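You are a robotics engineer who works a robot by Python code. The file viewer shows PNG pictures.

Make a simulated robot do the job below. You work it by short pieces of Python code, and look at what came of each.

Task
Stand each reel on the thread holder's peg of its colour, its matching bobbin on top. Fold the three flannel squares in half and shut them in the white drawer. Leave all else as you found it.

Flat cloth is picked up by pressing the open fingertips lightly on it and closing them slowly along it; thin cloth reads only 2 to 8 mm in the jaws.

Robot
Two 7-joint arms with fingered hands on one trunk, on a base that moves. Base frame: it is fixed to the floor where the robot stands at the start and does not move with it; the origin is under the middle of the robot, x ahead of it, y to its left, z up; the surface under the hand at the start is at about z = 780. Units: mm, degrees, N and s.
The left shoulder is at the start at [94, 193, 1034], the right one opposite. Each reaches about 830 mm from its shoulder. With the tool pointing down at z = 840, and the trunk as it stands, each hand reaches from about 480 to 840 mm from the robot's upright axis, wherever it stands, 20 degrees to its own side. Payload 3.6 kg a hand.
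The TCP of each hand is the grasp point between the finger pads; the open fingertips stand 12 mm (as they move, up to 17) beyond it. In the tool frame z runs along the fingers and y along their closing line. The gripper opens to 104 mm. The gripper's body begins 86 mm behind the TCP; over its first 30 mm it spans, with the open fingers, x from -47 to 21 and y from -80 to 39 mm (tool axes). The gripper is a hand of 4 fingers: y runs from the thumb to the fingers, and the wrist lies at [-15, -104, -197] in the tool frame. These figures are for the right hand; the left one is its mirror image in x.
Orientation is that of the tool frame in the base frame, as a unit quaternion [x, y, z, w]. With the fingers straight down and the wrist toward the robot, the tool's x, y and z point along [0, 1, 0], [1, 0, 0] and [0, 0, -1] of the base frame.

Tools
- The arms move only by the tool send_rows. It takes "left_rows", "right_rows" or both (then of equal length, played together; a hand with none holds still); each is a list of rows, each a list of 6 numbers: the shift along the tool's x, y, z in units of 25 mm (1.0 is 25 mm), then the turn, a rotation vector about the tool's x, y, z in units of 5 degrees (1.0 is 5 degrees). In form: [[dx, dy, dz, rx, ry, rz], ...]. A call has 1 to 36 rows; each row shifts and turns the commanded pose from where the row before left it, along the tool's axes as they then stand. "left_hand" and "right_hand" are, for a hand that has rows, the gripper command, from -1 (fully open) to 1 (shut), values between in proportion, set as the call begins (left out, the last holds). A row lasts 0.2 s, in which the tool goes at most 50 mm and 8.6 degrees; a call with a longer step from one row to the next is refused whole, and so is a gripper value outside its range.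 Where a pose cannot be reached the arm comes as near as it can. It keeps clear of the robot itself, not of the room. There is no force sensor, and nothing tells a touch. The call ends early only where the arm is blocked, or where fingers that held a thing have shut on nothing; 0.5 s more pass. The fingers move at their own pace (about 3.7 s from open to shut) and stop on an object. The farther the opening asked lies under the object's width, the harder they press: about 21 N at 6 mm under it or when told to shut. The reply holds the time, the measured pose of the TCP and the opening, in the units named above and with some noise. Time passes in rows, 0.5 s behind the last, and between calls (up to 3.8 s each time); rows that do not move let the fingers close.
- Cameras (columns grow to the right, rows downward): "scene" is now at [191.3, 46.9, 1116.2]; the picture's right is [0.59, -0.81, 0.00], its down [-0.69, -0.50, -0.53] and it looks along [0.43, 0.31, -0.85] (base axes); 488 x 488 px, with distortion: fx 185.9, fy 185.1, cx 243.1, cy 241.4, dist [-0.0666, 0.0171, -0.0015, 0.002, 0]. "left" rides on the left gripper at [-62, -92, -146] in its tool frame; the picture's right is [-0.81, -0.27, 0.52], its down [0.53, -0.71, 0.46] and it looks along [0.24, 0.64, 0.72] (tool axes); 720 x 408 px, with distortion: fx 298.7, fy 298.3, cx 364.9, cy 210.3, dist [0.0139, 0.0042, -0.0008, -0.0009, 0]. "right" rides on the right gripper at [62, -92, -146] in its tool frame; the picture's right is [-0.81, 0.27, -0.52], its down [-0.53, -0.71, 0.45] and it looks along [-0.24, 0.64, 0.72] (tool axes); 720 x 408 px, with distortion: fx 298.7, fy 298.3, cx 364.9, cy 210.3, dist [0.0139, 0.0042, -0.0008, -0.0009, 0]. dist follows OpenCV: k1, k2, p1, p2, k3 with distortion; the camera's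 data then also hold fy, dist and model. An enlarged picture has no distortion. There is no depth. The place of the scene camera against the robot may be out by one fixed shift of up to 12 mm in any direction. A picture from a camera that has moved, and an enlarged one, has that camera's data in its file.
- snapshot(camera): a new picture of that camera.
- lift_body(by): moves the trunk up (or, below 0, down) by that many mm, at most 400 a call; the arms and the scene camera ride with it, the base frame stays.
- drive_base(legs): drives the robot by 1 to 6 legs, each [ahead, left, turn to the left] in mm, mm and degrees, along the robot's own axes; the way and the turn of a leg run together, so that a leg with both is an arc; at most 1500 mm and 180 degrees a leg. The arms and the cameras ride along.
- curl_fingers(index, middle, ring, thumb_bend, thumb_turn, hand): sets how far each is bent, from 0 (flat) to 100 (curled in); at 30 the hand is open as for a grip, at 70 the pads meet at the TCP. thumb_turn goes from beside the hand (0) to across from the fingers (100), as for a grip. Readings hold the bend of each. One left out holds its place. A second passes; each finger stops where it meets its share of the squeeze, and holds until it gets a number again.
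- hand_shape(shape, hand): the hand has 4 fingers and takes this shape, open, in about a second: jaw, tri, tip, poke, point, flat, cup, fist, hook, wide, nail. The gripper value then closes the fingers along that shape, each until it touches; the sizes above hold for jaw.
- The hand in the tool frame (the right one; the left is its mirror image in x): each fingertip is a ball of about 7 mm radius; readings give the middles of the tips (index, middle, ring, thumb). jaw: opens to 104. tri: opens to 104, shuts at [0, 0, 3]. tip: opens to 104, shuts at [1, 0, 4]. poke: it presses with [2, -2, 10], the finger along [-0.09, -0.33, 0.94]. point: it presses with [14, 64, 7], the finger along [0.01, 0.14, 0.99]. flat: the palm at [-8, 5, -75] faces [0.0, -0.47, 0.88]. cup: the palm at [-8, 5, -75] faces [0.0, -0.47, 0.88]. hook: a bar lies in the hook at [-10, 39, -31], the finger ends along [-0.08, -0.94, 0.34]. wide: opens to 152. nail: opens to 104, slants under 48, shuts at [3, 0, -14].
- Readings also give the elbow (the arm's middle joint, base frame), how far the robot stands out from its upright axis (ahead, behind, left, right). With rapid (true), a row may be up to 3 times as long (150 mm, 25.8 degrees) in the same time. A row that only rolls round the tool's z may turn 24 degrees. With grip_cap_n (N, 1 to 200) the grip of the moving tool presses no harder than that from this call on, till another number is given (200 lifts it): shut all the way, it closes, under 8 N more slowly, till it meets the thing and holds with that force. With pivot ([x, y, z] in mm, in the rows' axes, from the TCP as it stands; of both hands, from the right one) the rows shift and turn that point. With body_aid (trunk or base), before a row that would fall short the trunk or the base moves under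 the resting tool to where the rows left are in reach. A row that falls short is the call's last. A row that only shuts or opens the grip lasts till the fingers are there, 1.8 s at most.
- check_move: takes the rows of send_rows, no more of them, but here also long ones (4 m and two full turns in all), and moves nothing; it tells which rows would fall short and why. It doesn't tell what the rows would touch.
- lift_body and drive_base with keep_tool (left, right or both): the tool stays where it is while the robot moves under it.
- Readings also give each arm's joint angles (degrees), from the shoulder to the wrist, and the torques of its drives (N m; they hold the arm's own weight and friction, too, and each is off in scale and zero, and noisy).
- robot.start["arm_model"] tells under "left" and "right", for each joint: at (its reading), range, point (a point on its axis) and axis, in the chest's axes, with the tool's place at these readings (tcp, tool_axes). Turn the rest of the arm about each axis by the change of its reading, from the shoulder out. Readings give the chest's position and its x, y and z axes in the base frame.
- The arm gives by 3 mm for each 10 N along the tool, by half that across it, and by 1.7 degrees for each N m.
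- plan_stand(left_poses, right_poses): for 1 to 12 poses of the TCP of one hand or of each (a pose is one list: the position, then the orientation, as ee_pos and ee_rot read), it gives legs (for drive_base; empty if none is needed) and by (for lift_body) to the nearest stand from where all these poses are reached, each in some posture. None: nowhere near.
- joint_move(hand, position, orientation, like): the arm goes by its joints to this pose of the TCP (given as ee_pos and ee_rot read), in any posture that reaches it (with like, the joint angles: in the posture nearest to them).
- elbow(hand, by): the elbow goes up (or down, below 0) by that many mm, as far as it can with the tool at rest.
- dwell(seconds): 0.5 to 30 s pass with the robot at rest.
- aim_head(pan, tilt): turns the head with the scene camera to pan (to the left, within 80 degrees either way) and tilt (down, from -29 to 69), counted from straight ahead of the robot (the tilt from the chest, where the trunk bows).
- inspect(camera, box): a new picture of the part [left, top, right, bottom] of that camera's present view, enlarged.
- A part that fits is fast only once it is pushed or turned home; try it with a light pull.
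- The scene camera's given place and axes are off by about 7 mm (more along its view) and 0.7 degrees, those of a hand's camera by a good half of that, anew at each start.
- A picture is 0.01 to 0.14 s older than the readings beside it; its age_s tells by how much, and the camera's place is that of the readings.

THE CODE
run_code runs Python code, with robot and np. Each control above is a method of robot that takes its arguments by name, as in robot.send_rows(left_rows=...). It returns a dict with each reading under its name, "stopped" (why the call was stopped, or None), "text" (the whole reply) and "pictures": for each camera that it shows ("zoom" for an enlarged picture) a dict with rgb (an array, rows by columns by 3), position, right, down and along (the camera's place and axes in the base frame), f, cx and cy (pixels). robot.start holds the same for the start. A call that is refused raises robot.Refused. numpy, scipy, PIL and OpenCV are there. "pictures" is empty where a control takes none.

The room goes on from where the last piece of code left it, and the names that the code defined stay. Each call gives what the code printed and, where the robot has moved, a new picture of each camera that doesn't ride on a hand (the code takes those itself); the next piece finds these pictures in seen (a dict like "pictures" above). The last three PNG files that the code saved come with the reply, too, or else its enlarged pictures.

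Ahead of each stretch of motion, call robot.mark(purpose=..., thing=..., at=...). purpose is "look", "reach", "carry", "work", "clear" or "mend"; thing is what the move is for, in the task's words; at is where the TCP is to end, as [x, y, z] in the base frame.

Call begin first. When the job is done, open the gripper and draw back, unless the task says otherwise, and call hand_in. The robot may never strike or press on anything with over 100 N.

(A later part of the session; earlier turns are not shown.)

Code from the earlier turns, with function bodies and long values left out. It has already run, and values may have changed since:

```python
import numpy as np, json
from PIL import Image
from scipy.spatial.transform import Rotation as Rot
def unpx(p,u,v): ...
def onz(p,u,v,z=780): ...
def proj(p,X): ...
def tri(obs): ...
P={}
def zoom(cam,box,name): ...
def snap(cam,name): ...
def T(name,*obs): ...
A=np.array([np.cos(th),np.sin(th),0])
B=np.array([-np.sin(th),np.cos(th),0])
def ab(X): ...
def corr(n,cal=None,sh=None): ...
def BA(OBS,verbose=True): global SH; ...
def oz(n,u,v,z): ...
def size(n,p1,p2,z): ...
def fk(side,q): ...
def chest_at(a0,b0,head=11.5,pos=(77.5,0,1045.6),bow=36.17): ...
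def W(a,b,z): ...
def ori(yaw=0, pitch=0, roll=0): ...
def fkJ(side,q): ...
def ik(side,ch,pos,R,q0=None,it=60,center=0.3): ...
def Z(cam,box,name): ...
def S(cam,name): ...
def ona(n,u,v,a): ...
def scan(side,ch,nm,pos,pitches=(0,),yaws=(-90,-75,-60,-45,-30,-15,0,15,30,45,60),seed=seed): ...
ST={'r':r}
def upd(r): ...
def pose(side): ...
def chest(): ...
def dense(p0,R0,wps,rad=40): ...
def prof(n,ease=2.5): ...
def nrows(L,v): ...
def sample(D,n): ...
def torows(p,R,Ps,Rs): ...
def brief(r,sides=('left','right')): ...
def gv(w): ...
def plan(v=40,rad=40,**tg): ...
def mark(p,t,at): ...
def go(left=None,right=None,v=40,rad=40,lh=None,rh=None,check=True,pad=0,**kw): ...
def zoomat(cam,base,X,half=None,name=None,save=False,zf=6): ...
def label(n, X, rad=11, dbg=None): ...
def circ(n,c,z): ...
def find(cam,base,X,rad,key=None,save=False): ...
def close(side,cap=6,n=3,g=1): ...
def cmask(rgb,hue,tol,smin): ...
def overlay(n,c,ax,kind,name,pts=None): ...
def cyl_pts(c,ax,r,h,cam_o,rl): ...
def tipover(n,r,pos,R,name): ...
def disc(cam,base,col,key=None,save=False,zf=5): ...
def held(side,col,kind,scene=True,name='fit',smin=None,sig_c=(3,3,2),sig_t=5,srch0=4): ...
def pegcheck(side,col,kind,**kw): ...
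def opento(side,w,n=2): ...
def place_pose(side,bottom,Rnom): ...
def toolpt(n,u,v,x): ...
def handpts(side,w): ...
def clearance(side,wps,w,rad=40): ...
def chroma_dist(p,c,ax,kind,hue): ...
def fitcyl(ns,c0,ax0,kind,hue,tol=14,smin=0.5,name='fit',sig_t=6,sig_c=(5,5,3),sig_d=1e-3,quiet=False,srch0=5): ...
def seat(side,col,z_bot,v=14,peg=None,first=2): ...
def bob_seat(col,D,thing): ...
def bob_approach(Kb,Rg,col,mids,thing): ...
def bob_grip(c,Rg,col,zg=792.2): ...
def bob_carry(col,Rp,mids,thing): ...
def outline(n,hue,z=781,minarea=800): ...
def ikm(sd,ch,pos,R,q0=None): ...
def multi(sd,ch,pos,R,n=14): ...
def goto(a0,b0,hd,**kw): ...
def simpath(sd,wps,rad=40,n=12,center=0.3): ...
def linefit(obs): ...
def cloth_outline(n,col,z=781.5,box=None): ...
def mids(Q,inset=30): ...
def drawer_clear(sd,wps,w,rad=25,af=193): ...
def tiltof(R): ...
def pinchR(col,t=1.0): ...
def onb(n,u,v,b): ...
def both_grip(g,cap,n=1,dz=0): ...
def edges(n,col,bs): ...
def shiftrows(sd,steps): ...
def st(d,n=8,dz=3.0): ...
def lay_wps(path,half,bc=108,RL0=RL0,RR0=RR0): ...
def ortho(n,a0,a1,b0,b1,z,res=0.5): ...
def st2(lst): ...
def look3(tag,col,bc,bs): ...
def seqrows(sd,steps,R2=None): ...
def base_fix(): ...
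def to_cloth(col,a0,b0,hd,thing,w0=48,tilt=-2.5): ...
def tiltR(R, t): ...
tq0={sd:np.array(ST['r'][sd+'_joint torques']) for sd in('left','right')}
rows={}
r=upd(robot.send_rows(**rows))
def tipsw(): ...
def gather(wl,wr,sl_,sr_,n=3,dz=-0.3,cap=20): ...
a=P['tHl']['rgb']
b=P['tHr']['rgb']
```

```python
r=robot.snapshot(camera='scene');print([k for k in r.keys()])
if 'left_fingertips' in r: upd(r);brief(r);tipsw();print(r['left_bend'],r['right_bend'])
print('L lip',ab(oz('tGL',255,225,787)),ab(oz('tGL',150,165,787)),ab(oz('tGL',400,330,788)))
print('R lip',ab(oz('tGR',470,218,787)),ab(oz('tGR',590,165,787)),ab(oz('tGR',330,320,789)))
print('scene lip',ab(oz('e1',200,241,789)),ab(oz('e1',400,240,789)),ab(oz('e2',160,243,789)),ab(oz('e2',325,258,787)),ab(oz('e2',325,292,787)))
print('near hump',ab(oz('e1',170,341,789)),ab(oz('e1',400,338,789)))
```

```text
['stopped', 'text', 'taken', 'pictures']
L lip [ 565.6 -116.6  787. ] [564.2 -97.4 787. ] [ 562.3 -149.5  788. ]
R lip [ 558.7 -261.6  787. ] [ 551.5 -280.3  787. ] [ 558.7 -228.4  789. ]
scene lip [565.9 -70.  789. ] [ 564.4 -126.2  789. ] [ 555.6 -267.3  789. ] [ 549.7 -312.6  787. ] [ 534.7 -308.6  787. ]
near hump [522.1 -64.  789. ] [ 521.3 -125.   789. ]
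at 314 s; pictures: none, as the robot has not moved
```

```python
r=upd(robot.dwell(seconds=0.5));brief(r);tipsw();print(r['left_bend'],r['right_bend'])
look3('tH','teal',-184,(-70,-92,-130,-184,-240,-276,-298))
```

```text
t 314.2 stopped None
left abz [565.2 -95.1 791.8] open 10.6 q [105.4, 20.3, -61.3, 69.3, 39.9, -72.7, 40.8] tips [[-9.5, 10.5, 3.3], [9.1, 10.3, 3.5], [25.0, -7.8, -57.7], [-0.1, -12.3, 2.1]] elbow [252.2 126.2 942. ]
right abz [ 554.4 -280.1  791.7] open 11.3 q [120.1, 23.2, -88.0, 64.1, -117.7, 57.9, -139.0] tips [[8.7, 12.5, 3.9], [-9.1, 11.8, 4.3], [-25.8, -6.1, -59.5], [-0.1, -12.2, 2.3]] elbow [ 200.  -436.6 1006. ]
left [array([ 574.3, -106. ,  788.6]), array([576.7, -87.5, 788.4]), array([553. , -93.5, 789.6])] [ -0.1  -0.7 100. ] [-2.6 -0.6 -1.3  0.9  0.8 -1.   0. ]
right [array([ 566.7, -271.2,  787.7]), array([ 566.3, -289. ,  787.3]), array([ 542.2, -280.3,  789.5])] [  0.   1. 100.] [-1.4  0.3 -1.2  1.4  0.2  0.3  0. ]
[67.0, 68.0, 97.0, 66.0, 100.0] [67.0, 67.0, 97.0, 66.0, 100.0]
[(-70, 463.3, 609.4), (-92, 464.5, 552.5), (-130, 463.2, 673.8), (-184, 456.8, 673.4), (-240, 454.1, 665.0), (-276, 449.3, 659.0), (-298, 446.8, 558.8)]
at 314 s; pictures: scene, tH.png, tHL.png, tHR.png
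```

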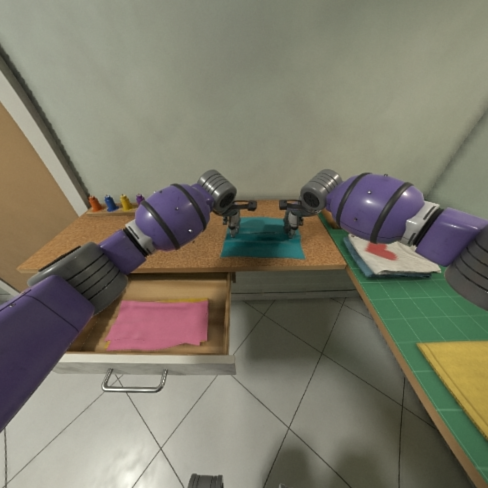

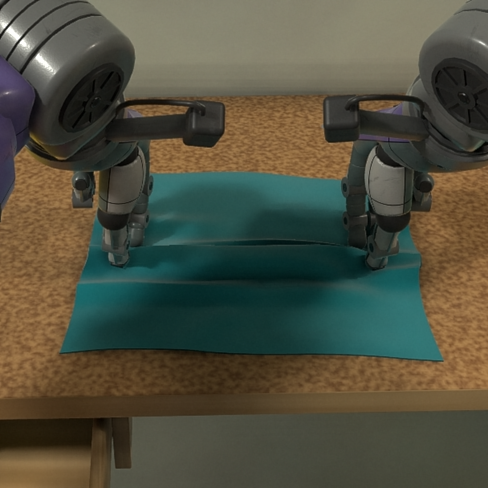

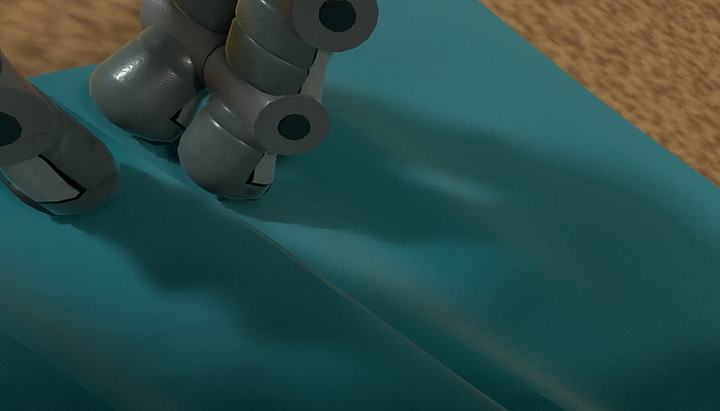

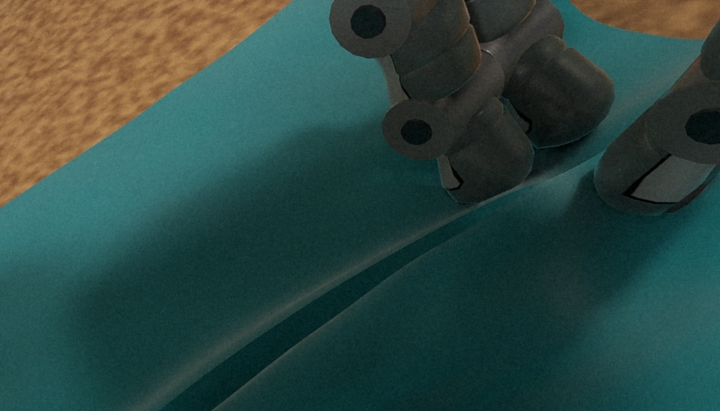

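```python
mark('mend','teal flannel square',pose('left')[0]-A*15)
gather(40,42,-15,-15.5,n=5,dz=0.2)
look3('tI','teal',-184,(-70,-92,-130,-184,-240,-276,-298))
```

```text
t 315.7 stopped None
left abz [550.9 -94.3 791.1] open 34.6 q [104.0, 22.3, -61.2, 74.7, 39.3, -74.8, 42.9] tips [[-8.3, 24.4, 2.4], [8.6, 21.5, 0.6], [25.0, -7.8, -57.7], [-1.1, -8.6, -0.7]] elbow [248.3 137.2 937. ]
right abz [ 540.7 -279.7  791.4] open 35.8 q [120.0, 26.0, -88.4, 70.2, -119.6, 58.9, -135.3] tips [[8.6, 24.0, 2.1], [-9.3, 21.5, 2.1], [-24.5, -7.5, -58.1], [1.9, -13.0, 0.1]] elbow [ 193.1 -450.5 1006. ]
left [array([ 573.8, -106. ,  788.9]), array([573.4, -88.9, 790.7]), array([542.2, -94.2, 791.7])] [ -0.1  -0.7 100. ] [-3.2  0.5 -0.6  0.9  0.5 -1.4  0. ]
right [array([ 564.6, -270.8,  789.2]), array([ 562.3, -288.7,  789.2]), array([ 527.7, -278. ,  791.4])] [ -0.2   0.4 100. ] [-1.8  0.7 -0.8  1.5  0.4  0.5 -0. ]
[(-70, 463.2, 585.4), (-92, 464.4, 557.1), (-130, 462.2, 671.9), (-184, 456.8, 670.0), (-240, 453.1, 660.1), (-276, 448.3, 654.1), (-298, 444.9, 539.4)]
at 316 s; pictures: scene, tI.png, tIL.png, tIR.png
```

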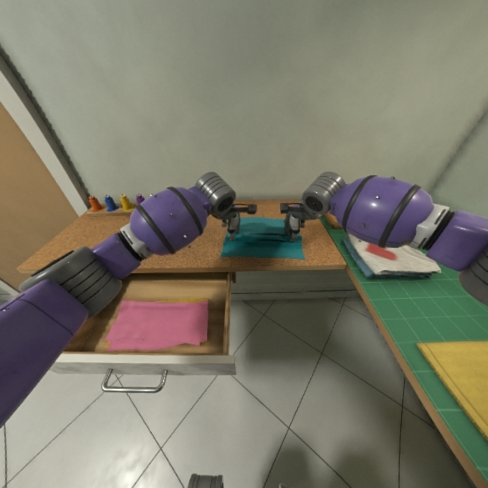

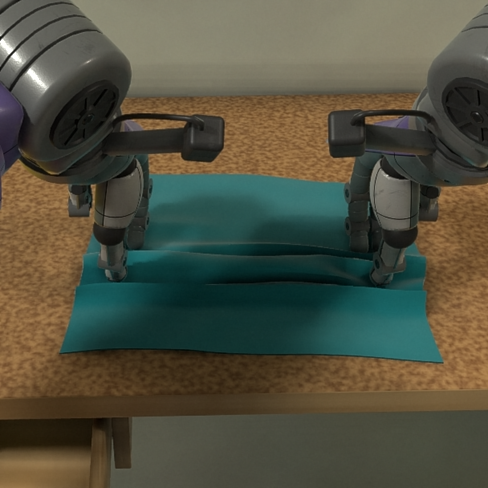

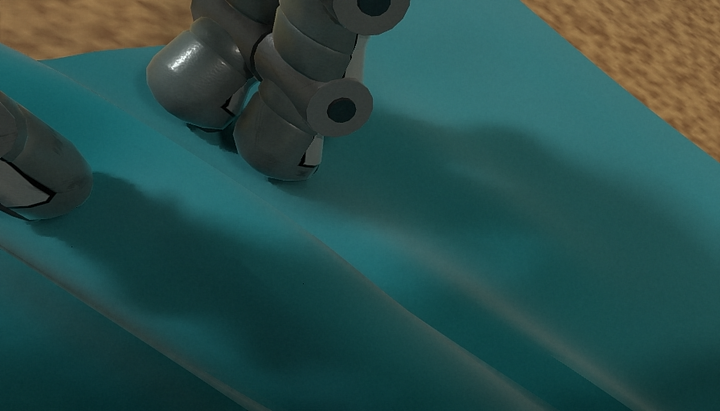

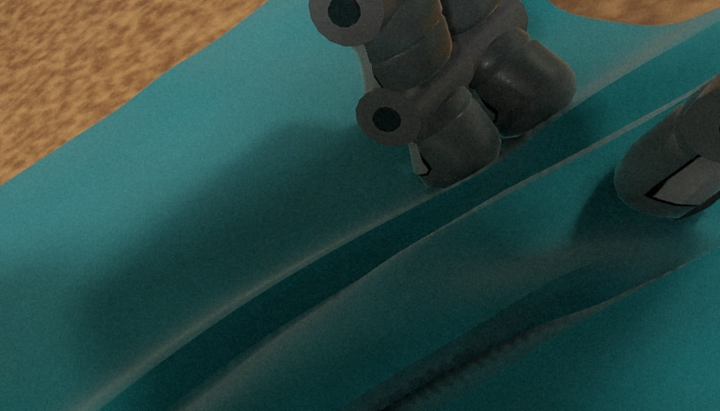

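```python
S('scene','tJs');S('left','tJl');S('right','tJr')
zoomat('scene','tJs',W(550,-82,788),zf=12,save=True,name='e1')
zoomat('scene','tJs',W(540,-290,788),zf=12,save=True,name='e2')
a=P['tJl']['rgb'];b=P['tJr']['rgb']
Image.fromarray(np.vstack([a,b])).save('both.png')
print(robot.snapshot(camera='scene')['text'])
```

```text
taken
at 316 s; pictures: e1.png, e2.png, both.png
```

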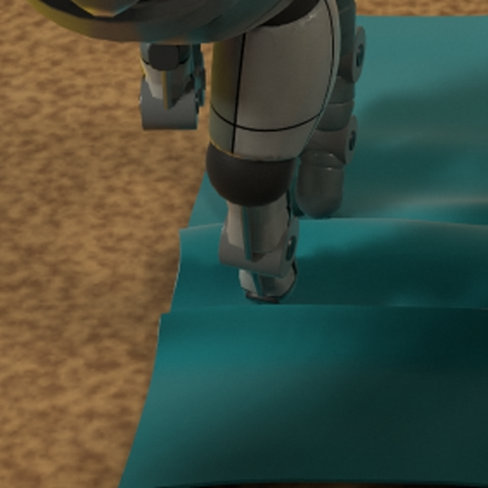

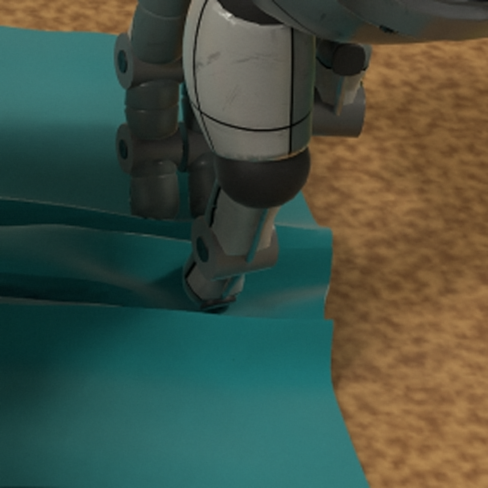

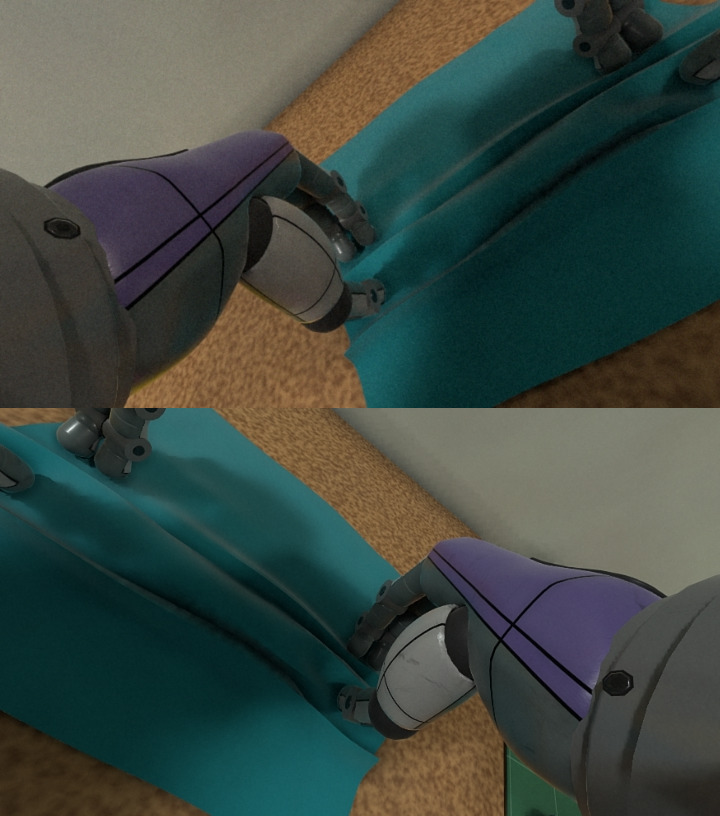

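```python
def line_on_b(n,pts,b_,z):
    Q=np.array([ab(oz(n,u,v,z)) for u,v in pts]);c=np.polyfit(Q[:,1],Q[:,0],1);return round(float(np.polyval(c,b_)),1),Q[:,1].round(0)
for z in (788,792,796,800,804):
    print(z,'L crest',line_on_b('e1',[(183,229),(340,220),(400,223)],-110,z),line_on_b('tIL',[(130,110),(200,158),(300,225)],-110,z),
      'L near',line_on_b('e1',[(163,314),(300,304),(400,307)],-110,z),line_on_b('tIL',[(10,250),(120,322),(230,395)],-110,z))
for z in (788,792,796,800,804):
    print(z,'R crest',line_on_b('e2',[(60,226),(130,232),(180,240)],-265,z),line_on_b('tIR',[(420,238),(520,183),(640,122)],-265,z),
      'R near',line_on_b('e2',[(60,306),(170,310),(300,319)],-265,z),line_on_b('tIR',[(560,320),(640,285),(710,255)],-265,z))
    print('   far crest',line_on_b('e2',[(20,200),(120,215)],-265,z),line_on_b('tIR',[(300,255),(400,205)],-265,z))
```

```text
788 L crest (557.9, array([ -66., -109., -126.])) (557.4, array([ -86., -100., -121.])) L near (521.4, array([ -62.,  -99., -125.])) (519.4, array([-101., -120., -140.]))
792 L crest (552.7, array([ -66., -109., -126.])) (554.6, array([ -89., -103., -123.])) L near (516.6, array([ -63.,  -99., -125.])) (517.8, array([-104., -123., -142.]))
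796 L crest (547.5, array([ -67., -109., -126.])) (551.8, array([ -93., -106., -126.])) L near (511.8, array([ -63.,  -99., -125.])) (516.1, array([-107., -125., -145.]))
800 L crest (542.3, array([ -67., -110., -126.])) (549.0, array([ -96., -109., -128.])) L near (507.0, array([ -64.,  -99., -125.])) (514.4, array([-111., -128., -147.]))
804 L crest (537.1, array([ -68., -110., -126.])) (546.2, array([-100., -112., -131.])) L near (502.2, array([ -65.,  -99., -125.])) (512.7, array([-114., -131., -149.]))
788 R crest (544.4, array([-242., -261., -274.])) (543.8, array([-252., -271., -290.])) R near (511.8, array([-236., -264., -298.])) (509.3, array([-248., -259., -269.]))
   far crest (552.1, array([-233., -259.])) (554.3, array([-238., -257.]))
792 R crest (539.0, array([-240., -259., -272.])) (540.4, array([-249., -267., -286.])) R near (506.9, array([-234., -263., -296.])) (506.6, array([-245., -256., -265.]))
   far crest (546.5, array([-231., -258.])) (550.4, array([-235., -254.]))
796 R crest (533.5, array([-239., -257., -270.])) (536.9, array([-246., -264., -282.])) R near (502.0, array([-233., -261., -294.])) (503.9, array([-242., -253., -262.]))
   far crest (540.9, array([-230., -256.])) (546.5, array([-233., -251.]))
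800 R crest (528.1, array([-238., -256., -268.])) (533.5, array([-243., -260., -278.])) R near (497.1, array([-232., -260., -292.])) (501.3, array([-239., -250., -258.]))
   far crest (535.3, array([-229., -255.])) (542.6, array([-230., -248.]))
804 R crest (522.7, array([-236., -254., -267.])) (530.1, array([-240., -257., -274.])) R near (492.2, array([-231., -258., -290.])) (498.6, array([-236., -247., -255.]))
   far crest (529.7, array([-228., -253.])) (538.7, array([-228., -245.]))
at 316 s; pictures: none, as the robot has not moved
```

```python
tt=np.array([0,-20.5,3.0]);tg={};dr={}
for sd,(a_,b_,da,db_) in dict(left=(483,-86,-35,2),right=(472,-273,-36,1)).items():
    p,R=pose(sd);R2=tiltR(R,-18);o_=R2@tt
    tg[sd]=[(p+np.array([0,0,22]),R),(W(a_+4,b_,811)-o_,R2),(W(a_,b_,787.4)-o_,R2)]
    dr[sd]=A*da+B*db_
mark('mend','teal flannel square',tg['left'][-1][0]+dr['left'])
r=go(**tg,v=15,rad=10,lh=gv(26),rh=gv(26));tipsw()
zoomat('scene','tBs',W(562,-184,790),zf=4.5,save=True,name='tC0')
```

```text
t 319.2 stopped None
left abz [498.4 -88.1 798.1] open 26.8 q [93.9, 34.0, -63.3, 104.3, 18.8, -74.0, 60.9] tips [[-8.7, 20.0, 3.5], [9.6, 20.4, 2.3], [25.3, -6.8, -55.4], [0.9, -19.0, 3.5]] elbow [210.3 201.1 902. ]
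right abz [ 487.7 -272.7  797.9] open 24.3 q [114.3, 39.9, -89.4, 102.0, -151.4, 59.3, -107.4] tips [[9.0, 19.7, 4.5], [-8.3, 19.7, 3.8], [-24.2, -6.7, -55.9], [0.5, -18.0, 1.9]] elbow [ 146.8 -512.5  984. ]
left [array([517.1, -99.6, 800.8]), array([519.7, -81.5, 802.1]), array([481.7, -84.8, 789. ])] [ -0.2 -30.5  95.2] [-5.1  1.2  0.3  0.5  0.2 -0.7  0.1]
right [array([ 507.7, -263.4,  799.5]), array([ 507.8, -280.7,  800.2]), array([ 471.1, -272.4,  790.7])] [ -0.1 -30.1  95.4] [-3.3  1.1 -0.6  0.6  0.1  0.2 -0. ]
at 319 s; pictures: scene, tC0.png
```

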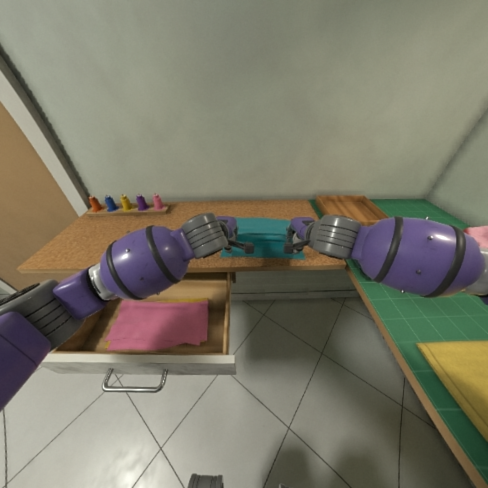

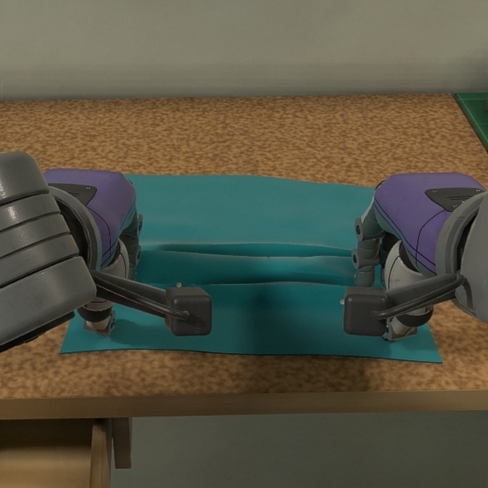

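```python
tg={sd:[(pose(sd)[0]+dr[sd],pose(sd)[1])] for sd in dr}
r=go(**tg,v=6);tipsw()
look3('tK','teal',-184,(-70,-92,-130,-184,-240,-276,-298))
```

```text
t 321.5 stopped None
left abz [466.7 -85.8 798.8] open 27.4 q [91.3, 36.4, -62.9, 112.5, 16.8, -78.5, 63.5] tips [[-8.7, 20.0, 3.5], [9.6, 20.4, 2.3], [25.3, -6.8, -55.4], [-1.1, -20.8, 2.9]] elbow [200.4 212.3 895. ]
right abz [ 454.3 -272.3  798.5] open 25.9 q [113.2, 43.6, -89.3, 110.8, -153.9, 63.7, -104.3] tips [[9.0, 19.7, 4.5], [-8.3, 19.7, 3.8], [-24.2, -6.7, -55.9], [0.6, -20.7, 3.0]] elbow [ 132.6 -527.   982. ]
left [array([485.4, -97.1, 801.6]), array([487.9, -79. , 802.9]), array([447.8, -84.3, 789.6])] [ -0.  -30.9  95.1] [-9.3  1.2 -2.1  0.6  1.2 -1.6 -0.1]
right [array([ 474.3, -263.1,  800.2]), array([ 474.4, -280.4,  800.9]), array([ 435.5, -272. ,  789.4])] [ -0.1 -30.4  95.3] [-4.7  1.  -1.3  1.7  0.7  0.3 -0.1]
Traceback (most recent call last):
  File "code135", line 4, in <module>
    look3('tK','teal',-184,(-70,-92,-130,-184,-240,-276,-298))
    ~~~~~^^^^^^^^^^^^^^^^^^^^^^^^^^^^^^^^^^^^^^^^^^^^^^^^^^^^^
  File "code88", line 9, in look3
    edges(tag,col,bs)
    ~~~~~^^^^^^^^^^^^
  File "code74", line 8, in edges
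    t=Q[abs(Q[:,1]-b_)<3,0];o.append((b_,float(t.min().round(1)),float(t.max().round(1))))
                                               ~~~~~^^
ValueError: zero-size array to reduction operation minimum which has no identity
at 322 s; pictures: scene, tK.png, tKL.png, tKR.png
```

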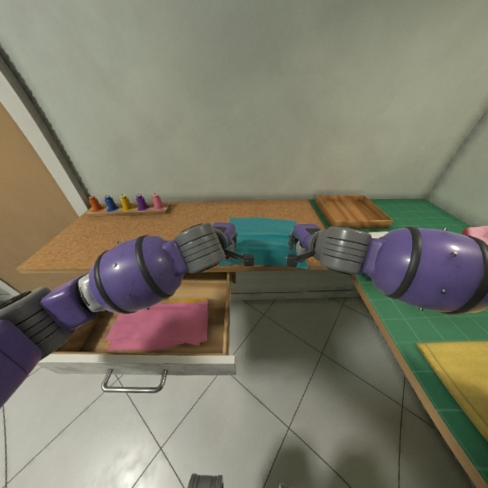

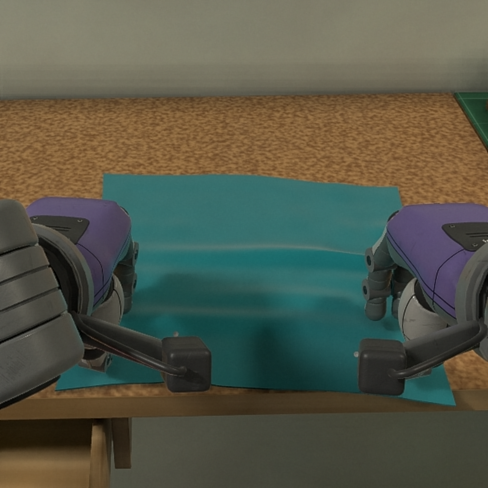

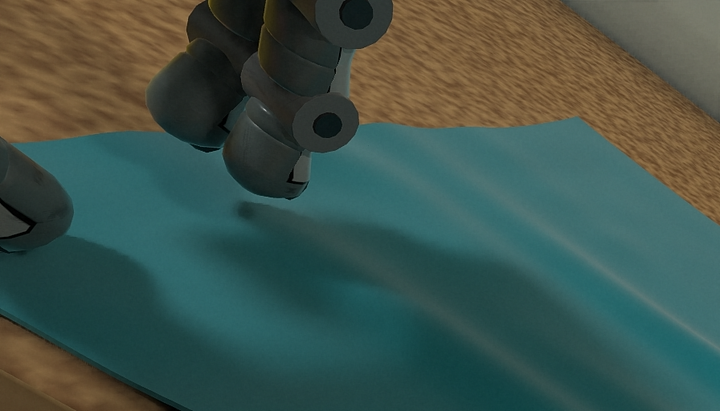

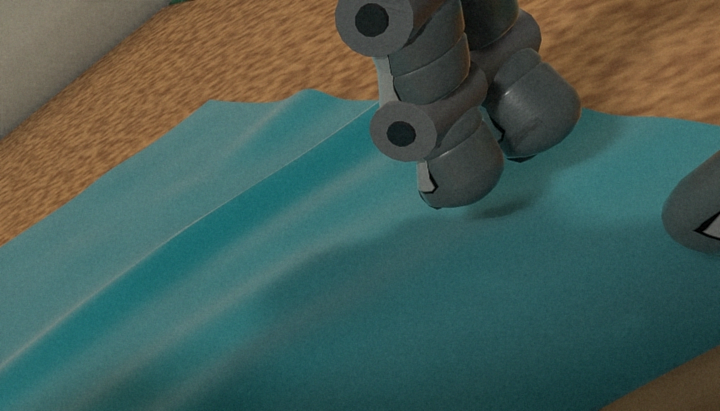

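```python
edges('tK','teal',(-92,-130,-184,-240,-276))
for nm_,(u,v,z) in dict(nl=(56,389,782),nr=(455,404,782),fl=(103,174,782),fr=(399,187,782),c1=(350,251,787),c2=(300,247,787),c3=(200,247,785)).items():
    print(nm_,ab(oz('tK',u,v,z)))
for z in(784,788,792):
    print(z,line_on_b('tK',[(300,247),(330,248),(360,253)],-260,z),line_on_b('tKR',[(175,235),(260,180),(370,103)],-260,z))
print(ab(oz('tKR',312,90,788)),ab(oz('tKR',208,100,782)),ab(oz('tKL',578,117,782)))
print(line_on_b('tKL',[(500,175),(600,255),(700,335)],-120,786),line_on_b('tKL',[(380,165),(470,222)],-110,785))
```

```text
[(-92, 486.1, 673.7), (-130, 474.1, 670.7), (-184, 426.0, 670.3), (-240, 420.9, 660.4), (-276, 464.4, 652.9)]
nl [428.  -54.3 782. ]
nr [ 408.  -298.3  782. ]
fl [676.6 -75.5 782. ]
fr [ 647.3 -322.6  782. ]
c1 [ 555.5 -262.8  787. ]
c2 [ 561.6 -226.5  787. ]
c3 [ 566.9 -152.1  785. ]
784 (559.8, array([-227., -250., -271.])) (563.0, array([-248., -277., -314.]))
788 (554.3, array([-226., -248., -269.])) (554.8, array([-244., -272., -308.]))
792 (548.8, array([-225., -247., -268.])) (546.6, array([-241., -267., -302.]))
[ 580.6 -315.8  788. ] [ 647.8 -322.3  782. ] [677.5 -76.9 782. ]
(574.5, array([ -99., -139., -180.])) (542.3, array([ -85., -112.]))
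at 322 s; pictures: none, as the robot has not moved
```

```python
MID=dict(left=(551,-96,-9),right=(534,-282,0))
tg={}
for sd,(a_,b_,yw) in MID.items():
    p,R=pose(sd);R2=ori(yw,0,0)
    tg[sd]=[(p+np.array([2,0,15]),R),(W(a_+2,b_,812),R2),(W(a_+2,b_,803),R2)]
mark('reach','teal flannel square',W(551,-96,792))
r=go(**tg,v=18,rad=10);tipsw()
look3('tL','teal',-184,(-92,-130,-184,-240,-276))
```

```text
t 323.7 stopped None
left abz [550.6 -96.  797.8] open 27.0 q [104.5, 21.7, -60.0, 73.7, 40.7, -75.6, 40.7] tips [[-8.7, 20.0, 3.5], [9.6, 20.4, 2.3], [25.3, -6.8, -55.4], [-0.4, -20.7, 2.7]] elbow [248.9 135.1 940. ]
right abz [ 533.9 -282.3  798.3] open 24.3 q [120.2, 27.5, -87.7, 73.1, -120.6, 60.7, -133.6] tips [[9.0, 19.7, 4.5], [-8.3, 19.7, 3.8], [-24.2, -6.7, -55.9], [0.6, -20.7, 3.0]] elbow [ 189.7 -457.  1008. ]
left [array([ 568.9, -107.8,  794.1]), array([572.3, -89.8, 795.3]), array([530.1, -93.1, 795.3])] [  0.1   1.  100. ] [ 2.6  0.8  1.8  2.1 -0.1 -0.   0.1]
right [array([ 553.6, -273.2,  793.7]), array([ 553.7, -290.5,  794.5]), array([ 513.2, -281.8,  795.4])] [  0.3   0.3 100. ] [ 0.5  0.9  0.6  1.2 -0.1 -0.2  0.1]
[(-92, 427.5, 559.0), (-130, 426.3, 666.3), (-184, 419.6, 667.5), (-240, 415.4, 657.7), (-276, 406.1, 650.2)]
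at 324 s; pictures: scene, tL.png, tLL.png, tLR.png
```

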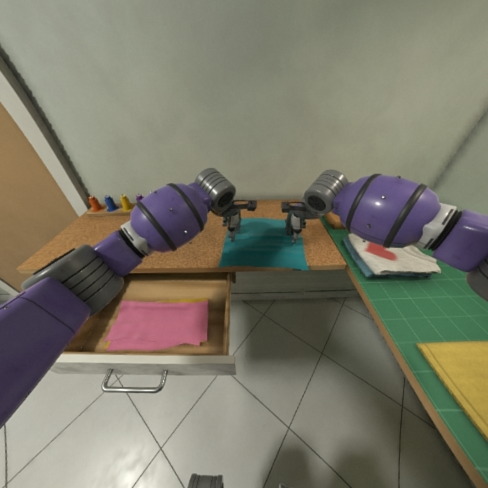

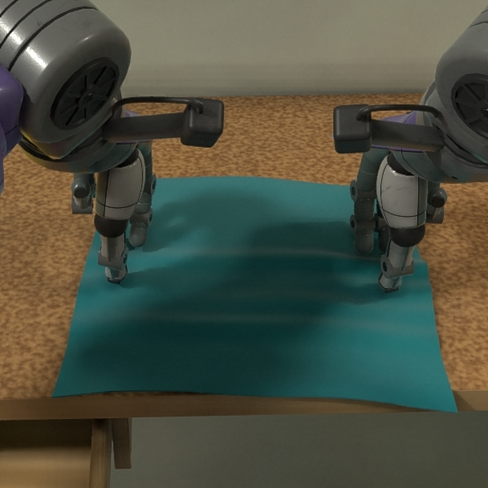

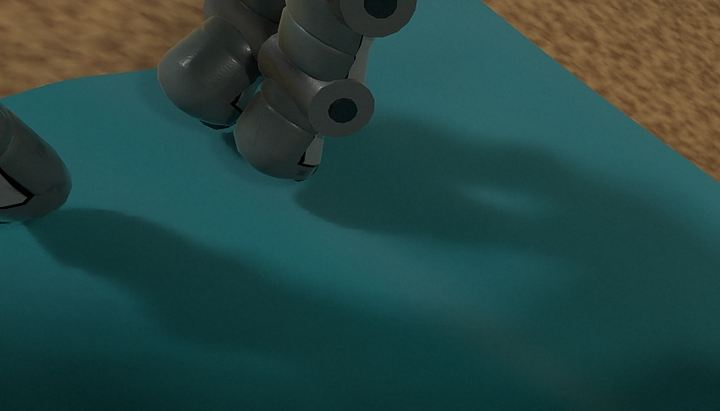

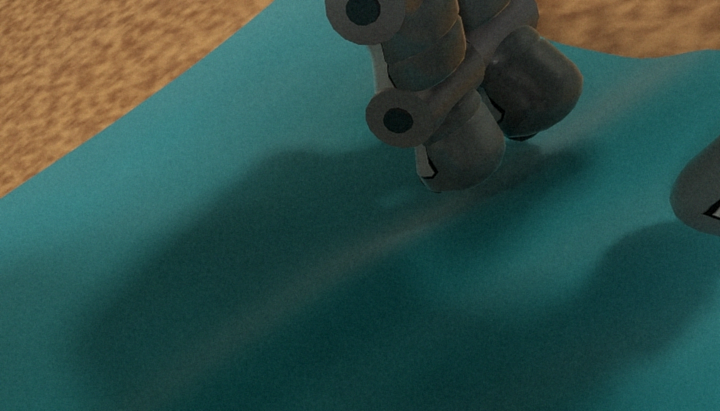

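```python
rows={}
for sd,(a_,b_,yw) in dict(left=(547.7,-96,-9),right=(529,-282,0)).items():
    p,R=pose(sd);R2=ori(yw,0,0.2)
    rows[sd+'_rows']=torows(p,R,[W(a_,b_,796.5),W(a_,b_,793),W(a_,b_,790.7)],[R2]*3)
tq0={sd:np.array(ST['r'][sd+'_joint torques']) for sd in('left','right')}
r=upd(robot.send_rows(**rows));brief(r);tipsw()
S('scene','tMs');zoomat('scene','tMs',W(562,-184,790),zf=4.5,save=True,name='tM');edges('tM','teal',(-92,-130,-184,-240,-276))
```

```text
t 324.7 stopped None
left abz [547.7 -96.2 792.4] open 27.2 q [104.3, 22.6, -61.7, 75.1, 40.6, -74.6, 42.4] tips [[-8.7, 20.0, 3.5], [9.6, 20.4, 2.3], [25.3, -6.8, -55.4], [-0.4, -20.7, 2.7]] elbow [247.8 139.4 939. ]
right abz [ 529.5 -281.9  792.5] open 24.3 q [119.6, 28.1, -88.0, 74.6, -121.6, 60.4, -132.3] tips [[9.0, 19.7, 4.5], [-8.3, 19.7, 3.8], [-24.2, -6.7, -55.9], [0.6, -20.7, 3.0]] elbow [ 186.9 -460.5 1005. ]
left [array([ 566.1, -108. ,  788.9]), array([569.4, -90. , 790.1]), array([527.2, -93.3, 789.7])] [  0.1  -0.1 100. ] [-1.9 -0.1 -1.1 -1.2  0.2 -0.5 -0.1]
right [array([ 549.2, -272.9,  788. ]), array([ 549.2, -290.2,  788.7]), array([ 508.8, -281.4,  789.5])] [  0.1   0.2 100. ] [-0.9 -0.5 -0.5 -0.6  0.1  0.1 -0.1]
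[(-92, 427.2, 526.2), (-130, 425.2, 667.5), (-184, 420.1, 667.2), (-240, 415.0, 658.9), (-276, 406.6, 650.0)]
at 325 s; pictures: scene, tMs.png, tM.png
```

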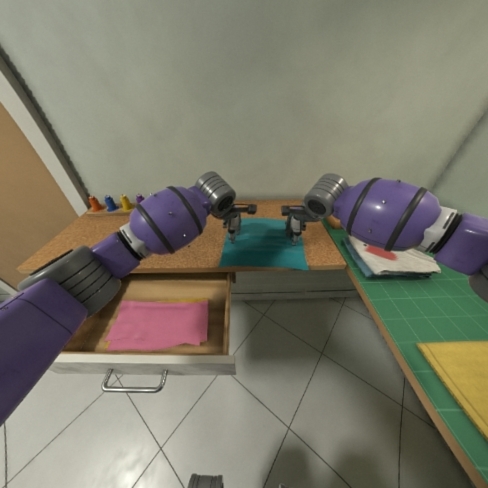

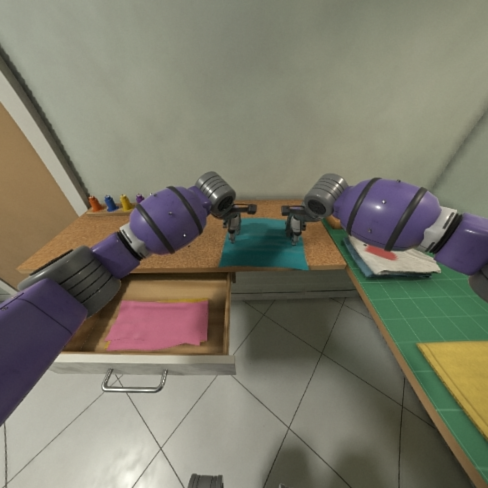

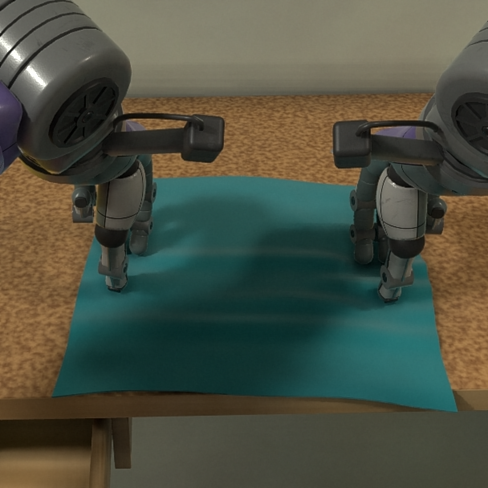

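```python
mark('work','teal flannel square',pose('left')[0])
r=both_grip(1,9);tipsw()
look3('tN','teal',-184,(-92,-130,-184,-240,-276))
```

```text
t 329.8 stopped None
left abz [548.1 -96.3 791.9] open 0.0 q [104.3, 22.6, -61.7, 75.1, 40.5, -74.5, 42.4] tips [[-8.6, 6.3, 2.9], [8.8, 3.4, 3.2], [24.9, -3.9, -66.4], [-1.4, -1.9, 1.9]] elbow [247.8 139.4 938. ]
right abz [ 529.8 -281.8  792.3] open 0.0 q [119.6, 28.1, -88.0, 74.6, -121.6, 60.5, -132.4] tips [[7.9, 1.3, 3.5], [-9.6, 2.9, 3.6], [-25.2, -3.3, -65.9], [-1.2, -4.0, 3.4]] elbow [ 186.9 -460.5 1005. ]
left [array([ 552.9, -105.8,  789. ]), array([552.9, -88.2, 788.7]), array([546. , -97.4, 790. ])] [  0.   -0.3 100. ] [-2.3 -0.2 -1.3 -1.1  0.2 -0.9 -0. ]
right [array([ 531. , -273.9,  788.8]), array([ 532.7, -291.4,  788.7]), array([ 525.8, -283. ,  788.9])] [  0.1   0.2 100. ] [-1.3  0.2 -0.5 -0.8  0.1  0.4 -0.1]
[(-92, 437.4, 544.5), (-130, 433.6, 661.2), (-184, 425.1, 660.7), (-240, 418.3, 652.5), (-276, 408.1, 643.7)]
at 331 s; pictures: scene, tN.png, tNL.png, tNR.png
```

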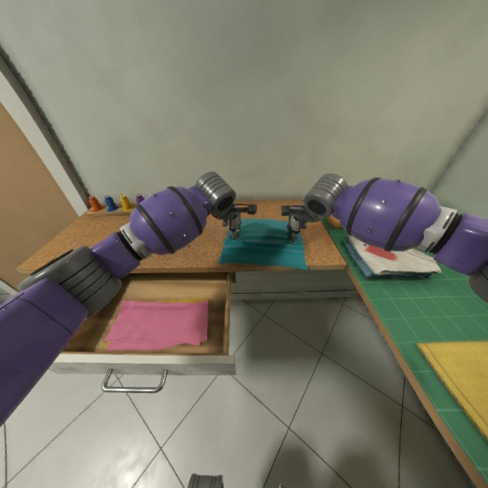

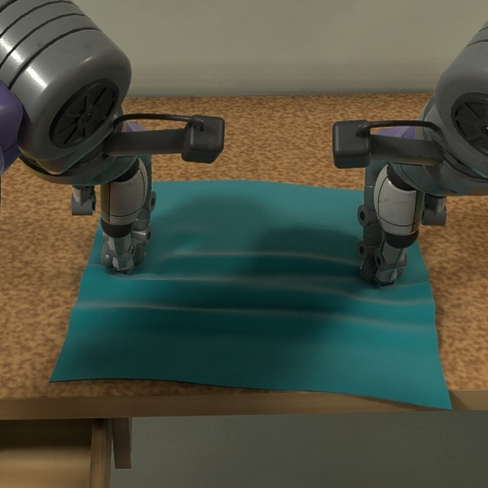

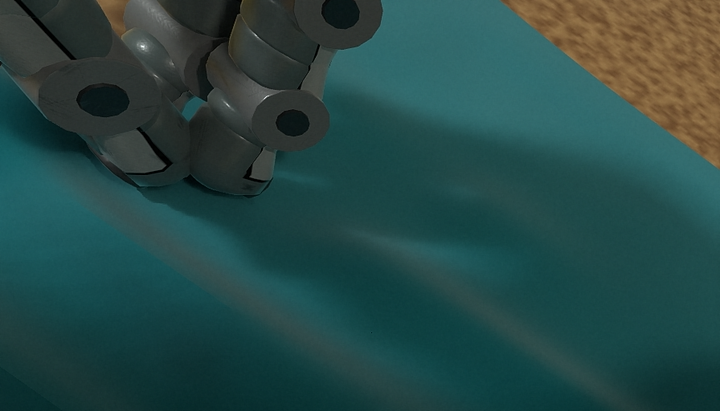

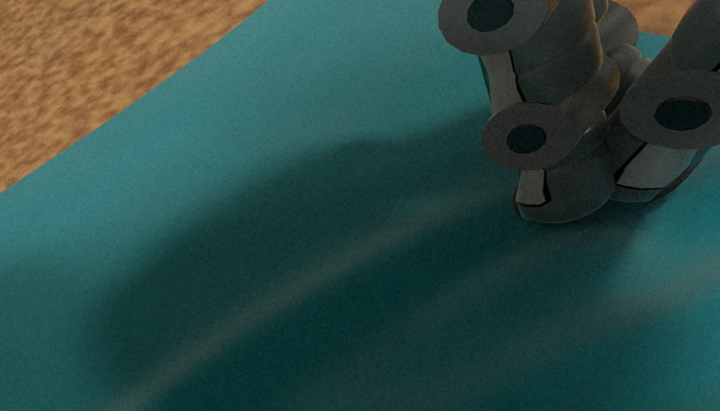

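```python
tg={}
for sd,(a_,b_,yw) in dict(left=(561,-97,-9),right=(537,-282.5,0)).items():
    p,R=pose(sd);R2=ori(yw,0,-0.5)
    tg[sd]=[(p+np.array([0,0,14]),R),(W(a_,b_,806),R2),(W(a_,b_,803),R2)]
mark('reach','teal flannel square',W(561,-97,792))
r=go(**tg,v=7,rad=6,lh=gv(40),rh=gv(40),grip_cap_n=20,pad=1);tipsw()
look3('tO','teal',-184,(-92,-130,-184,-240,-276))
```

```text
t 333.3 stopped None
left abz [561.  -96.8 801.5] open 38.3 q [105.9, 20.8, -61.1, 71.1, 40.6, -74.2, 40.8] tips [[-8.7, 27.1, 4.4], [9.3, 27.3, 3.5], [24.7, -7.4, -55.0], [0.1, -27.7, 2.7]] elbow [251.9 129.4 946. ]
right abz [ 536.4 -282.7  802.3] open 40.0 q [120.5, 27.3, -87.6, 73.1, -121.2, 60.9, -132.9] tips [[8.7, 27.7, 4.2], [-8.9, 26.9, 3.6], [-25.3, -7.1, -55.3], [0.3, -27.8, 2.0]] elbow [ 189.7 -457.  1009. ]
left [array([ 586.4, -109.5,  797.2]), array([589.4, -91.7, 798.1]), array([533.6, -92.5, 798.7])] [ -0.1  -0.4 100. ] [ 1.7 -0.6 -0.5 -0.7  0.1 -0.1 -0. ]
right [array([ 564.2, -274.2,  798.2]), array([ 563.3, -291.8,  798.8]), array([ 508.6, -282.2,  800.2])] [  0.2  -0.4 100. ] [ 0.1 -0.2 -0.1 -0.2 -0.   0.  -0. ]
[(-92, 437.6, 568.4), (-130, 433.7, 658.1), (-184, 425.2, 659.2), (-240, 418.4, 651.1), (-276, 408.2, 643.7)]
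at 333 s; pictures: scene, tO.png, tOL.png, tOR.png
```

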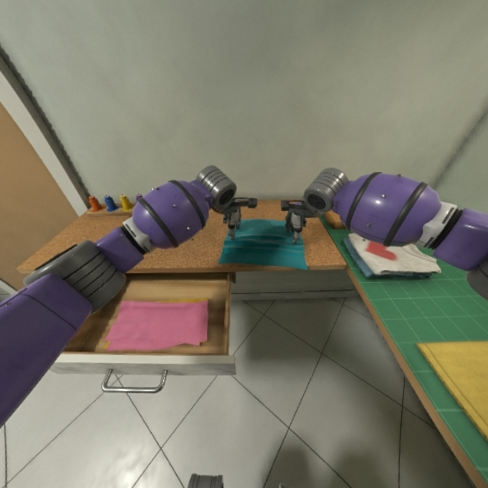

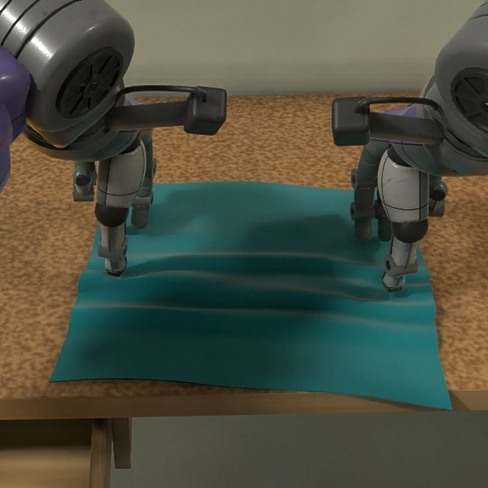

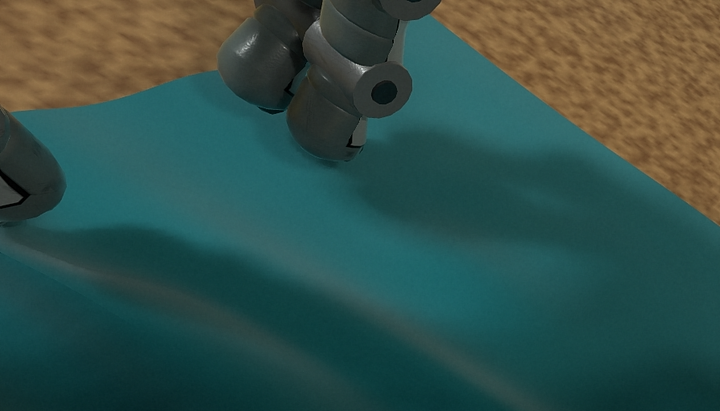

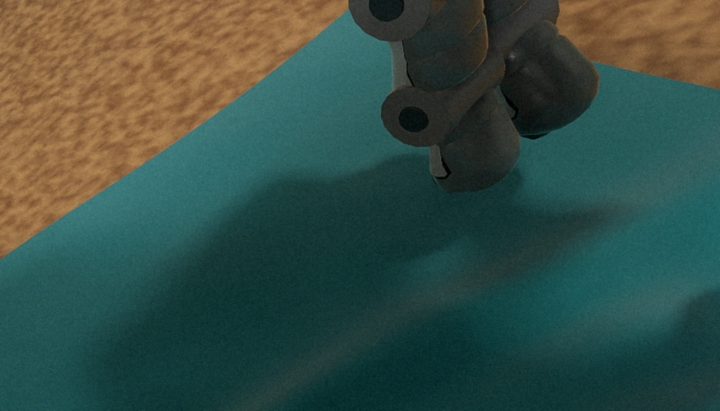

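```python
rows={}
for sd,dz,dt in(('left',-12,-0.8),('right',-13.1,-1.4)):
    p,R=pose(sd);R2=R@Rot.from_euler('x',dt,degrees=True).as_matrix()
    rows[sd+'_rows']=torows(p,R,[p+np.array([0,0,dz*f]) for f in(0.5,0.8,1)],[R2]*3)
tq0={sd:np.array(ST['r'][sd+'_joint torques']) for sd in('left','right')}
r=upd(robot.send_rows(**rows));brief(r);tipsw()
S('scene','tPs');zoomat('scene','tPs',W(562,-184,790),zf=4.5,save=True,name='tP');edges('tP','teal',(-92,-130,-184,-240,-276))
```

```text
t 334.2 stopped None
left abz [560.6 -97.1 792.5] open 38.5 q [104.7, 21.0, -61.3, 71.4, 39.4, -72.9, 41.4] tips [[-8.7, 27.1, 4.4], [9.3, 27.3, 3.5], [24.7, -7.4, -55.0], [0.2, -26.7, 3.1]] elbow [250.1 130.8 940. ]
right abz [ 537.  -282.3  792.4] open 40.3 q [119.3, 27.8, -88.0, 74.0, -123.7, 59.1, -131.1] tips [[8.7, 27.7, 4.2], [-8.9, 26.9, 3.6], [-25.3, -7.1, -55.3], [0.3, -27.8, 2.0]] elbow [ 188.3 -458.8 1003. ]
left [array([ 586.1, -109.8,  788.5]), array([589. , -92.1, 789.5]), array([534.3, -92.9, 788.9])] [ -0.2  -1.7 100. ] [-5.6 -0.1 -1.4 -0.6  0.3 -0.6 -0.1]
right [array([ 564.9, -273.8,  789.1]), array([ 563.9, -291.4,  789.7]), array([ 509.3, -281.8,  789.5])] [ 0.2 -3.3 99.9] [-2.6 -0.6 -1.4 -0.8  0.3  0.3 -0.1]
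[(-92, 437.5, 533.1), (-130, 433.6, 658.5), (-184, 425.1, 659.8), (-240, 418.3, 651.6), (-276, 408.1, 644.2)]
at 334 s; pictures: scene, tPs.png, tP.png
```

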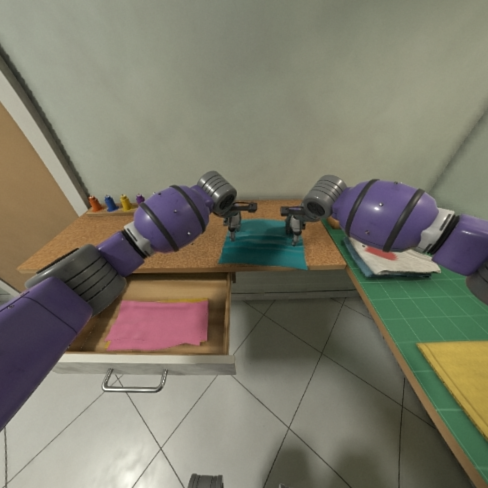

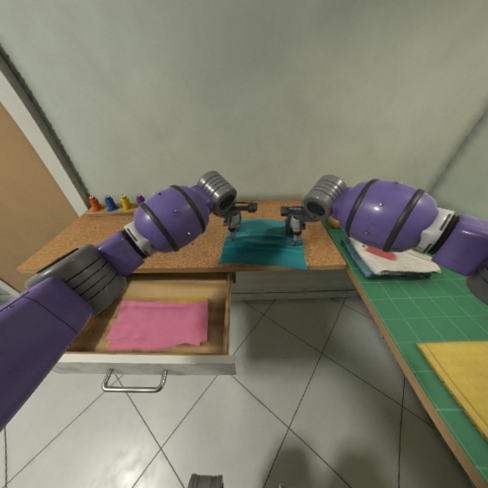

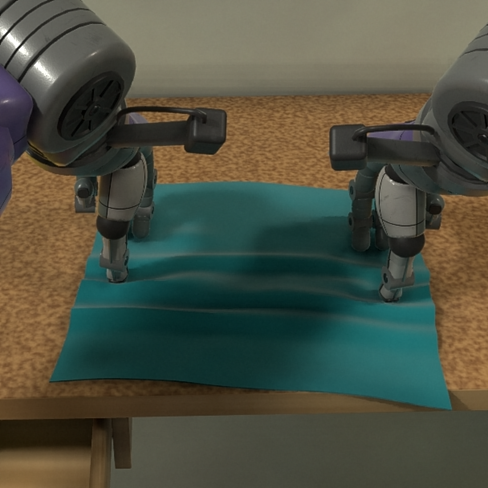

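```python
mark('work','teal flannel square',pose('left')[0]+A*8)
gather(24,24,8,8,dz=0)
look3('tQ','teal',-184,(-92,-130,-184,-240,-276))
```

```text
t 335.2 stopped None
left abz [569.  -97.7 790.2] open 19.8 q [105.3, 19.7, -61.2, 68.3, 39.7, -71.7, 40.0] tips [[-7.4, 11.7, 1.9], [9.4, 10.5, 0.7], [24.8, -6.9, -59.3], [-2.0, -2.5, -3.7]] elbow [252.8 124.1 942. ]
right abz [ 545.  -282.4  790.2] open 25.2 q [119.2, 26.4, -87.9, 71.0, -122.9, 58.4, -132.8] tips [[7.3, 12.8, 3.0], [-9.7, 16.4, 3.7], [-24.5, -7.0, -55.8], [0.6, -12.9, 0.4]] elbow [ 191.7 -452.3 1002. ]
left [array([ 579.5, -106.8,  788.4]), array([580.8, -90. , 789.7]), array([566.2, -99.3, 793.9])] [ -0.2  -1.4 100. ] [-2.8  0.8 -1.2  0.6  0.  -0.3  0.1]
right [array([ 558. , -275.2,  787.5]), array([ 561.5, -292.2,  787. ]), array([ 532.2, -281.7,  789.5])] [  0.1  -2.7 100. ] [-1.2  0.6 -0.8 -0.4  0.1  0.   0. ]
[(-92, 444.5, 556.5), (-130, 442.5, 658.5), (-184, 437.2, 659.7), (-240, 432.8, 651.5), (-276, 427.4, 644.1)]
at 336 s; pictures: scene, tQ.png, tQL.png, tQR.png
```

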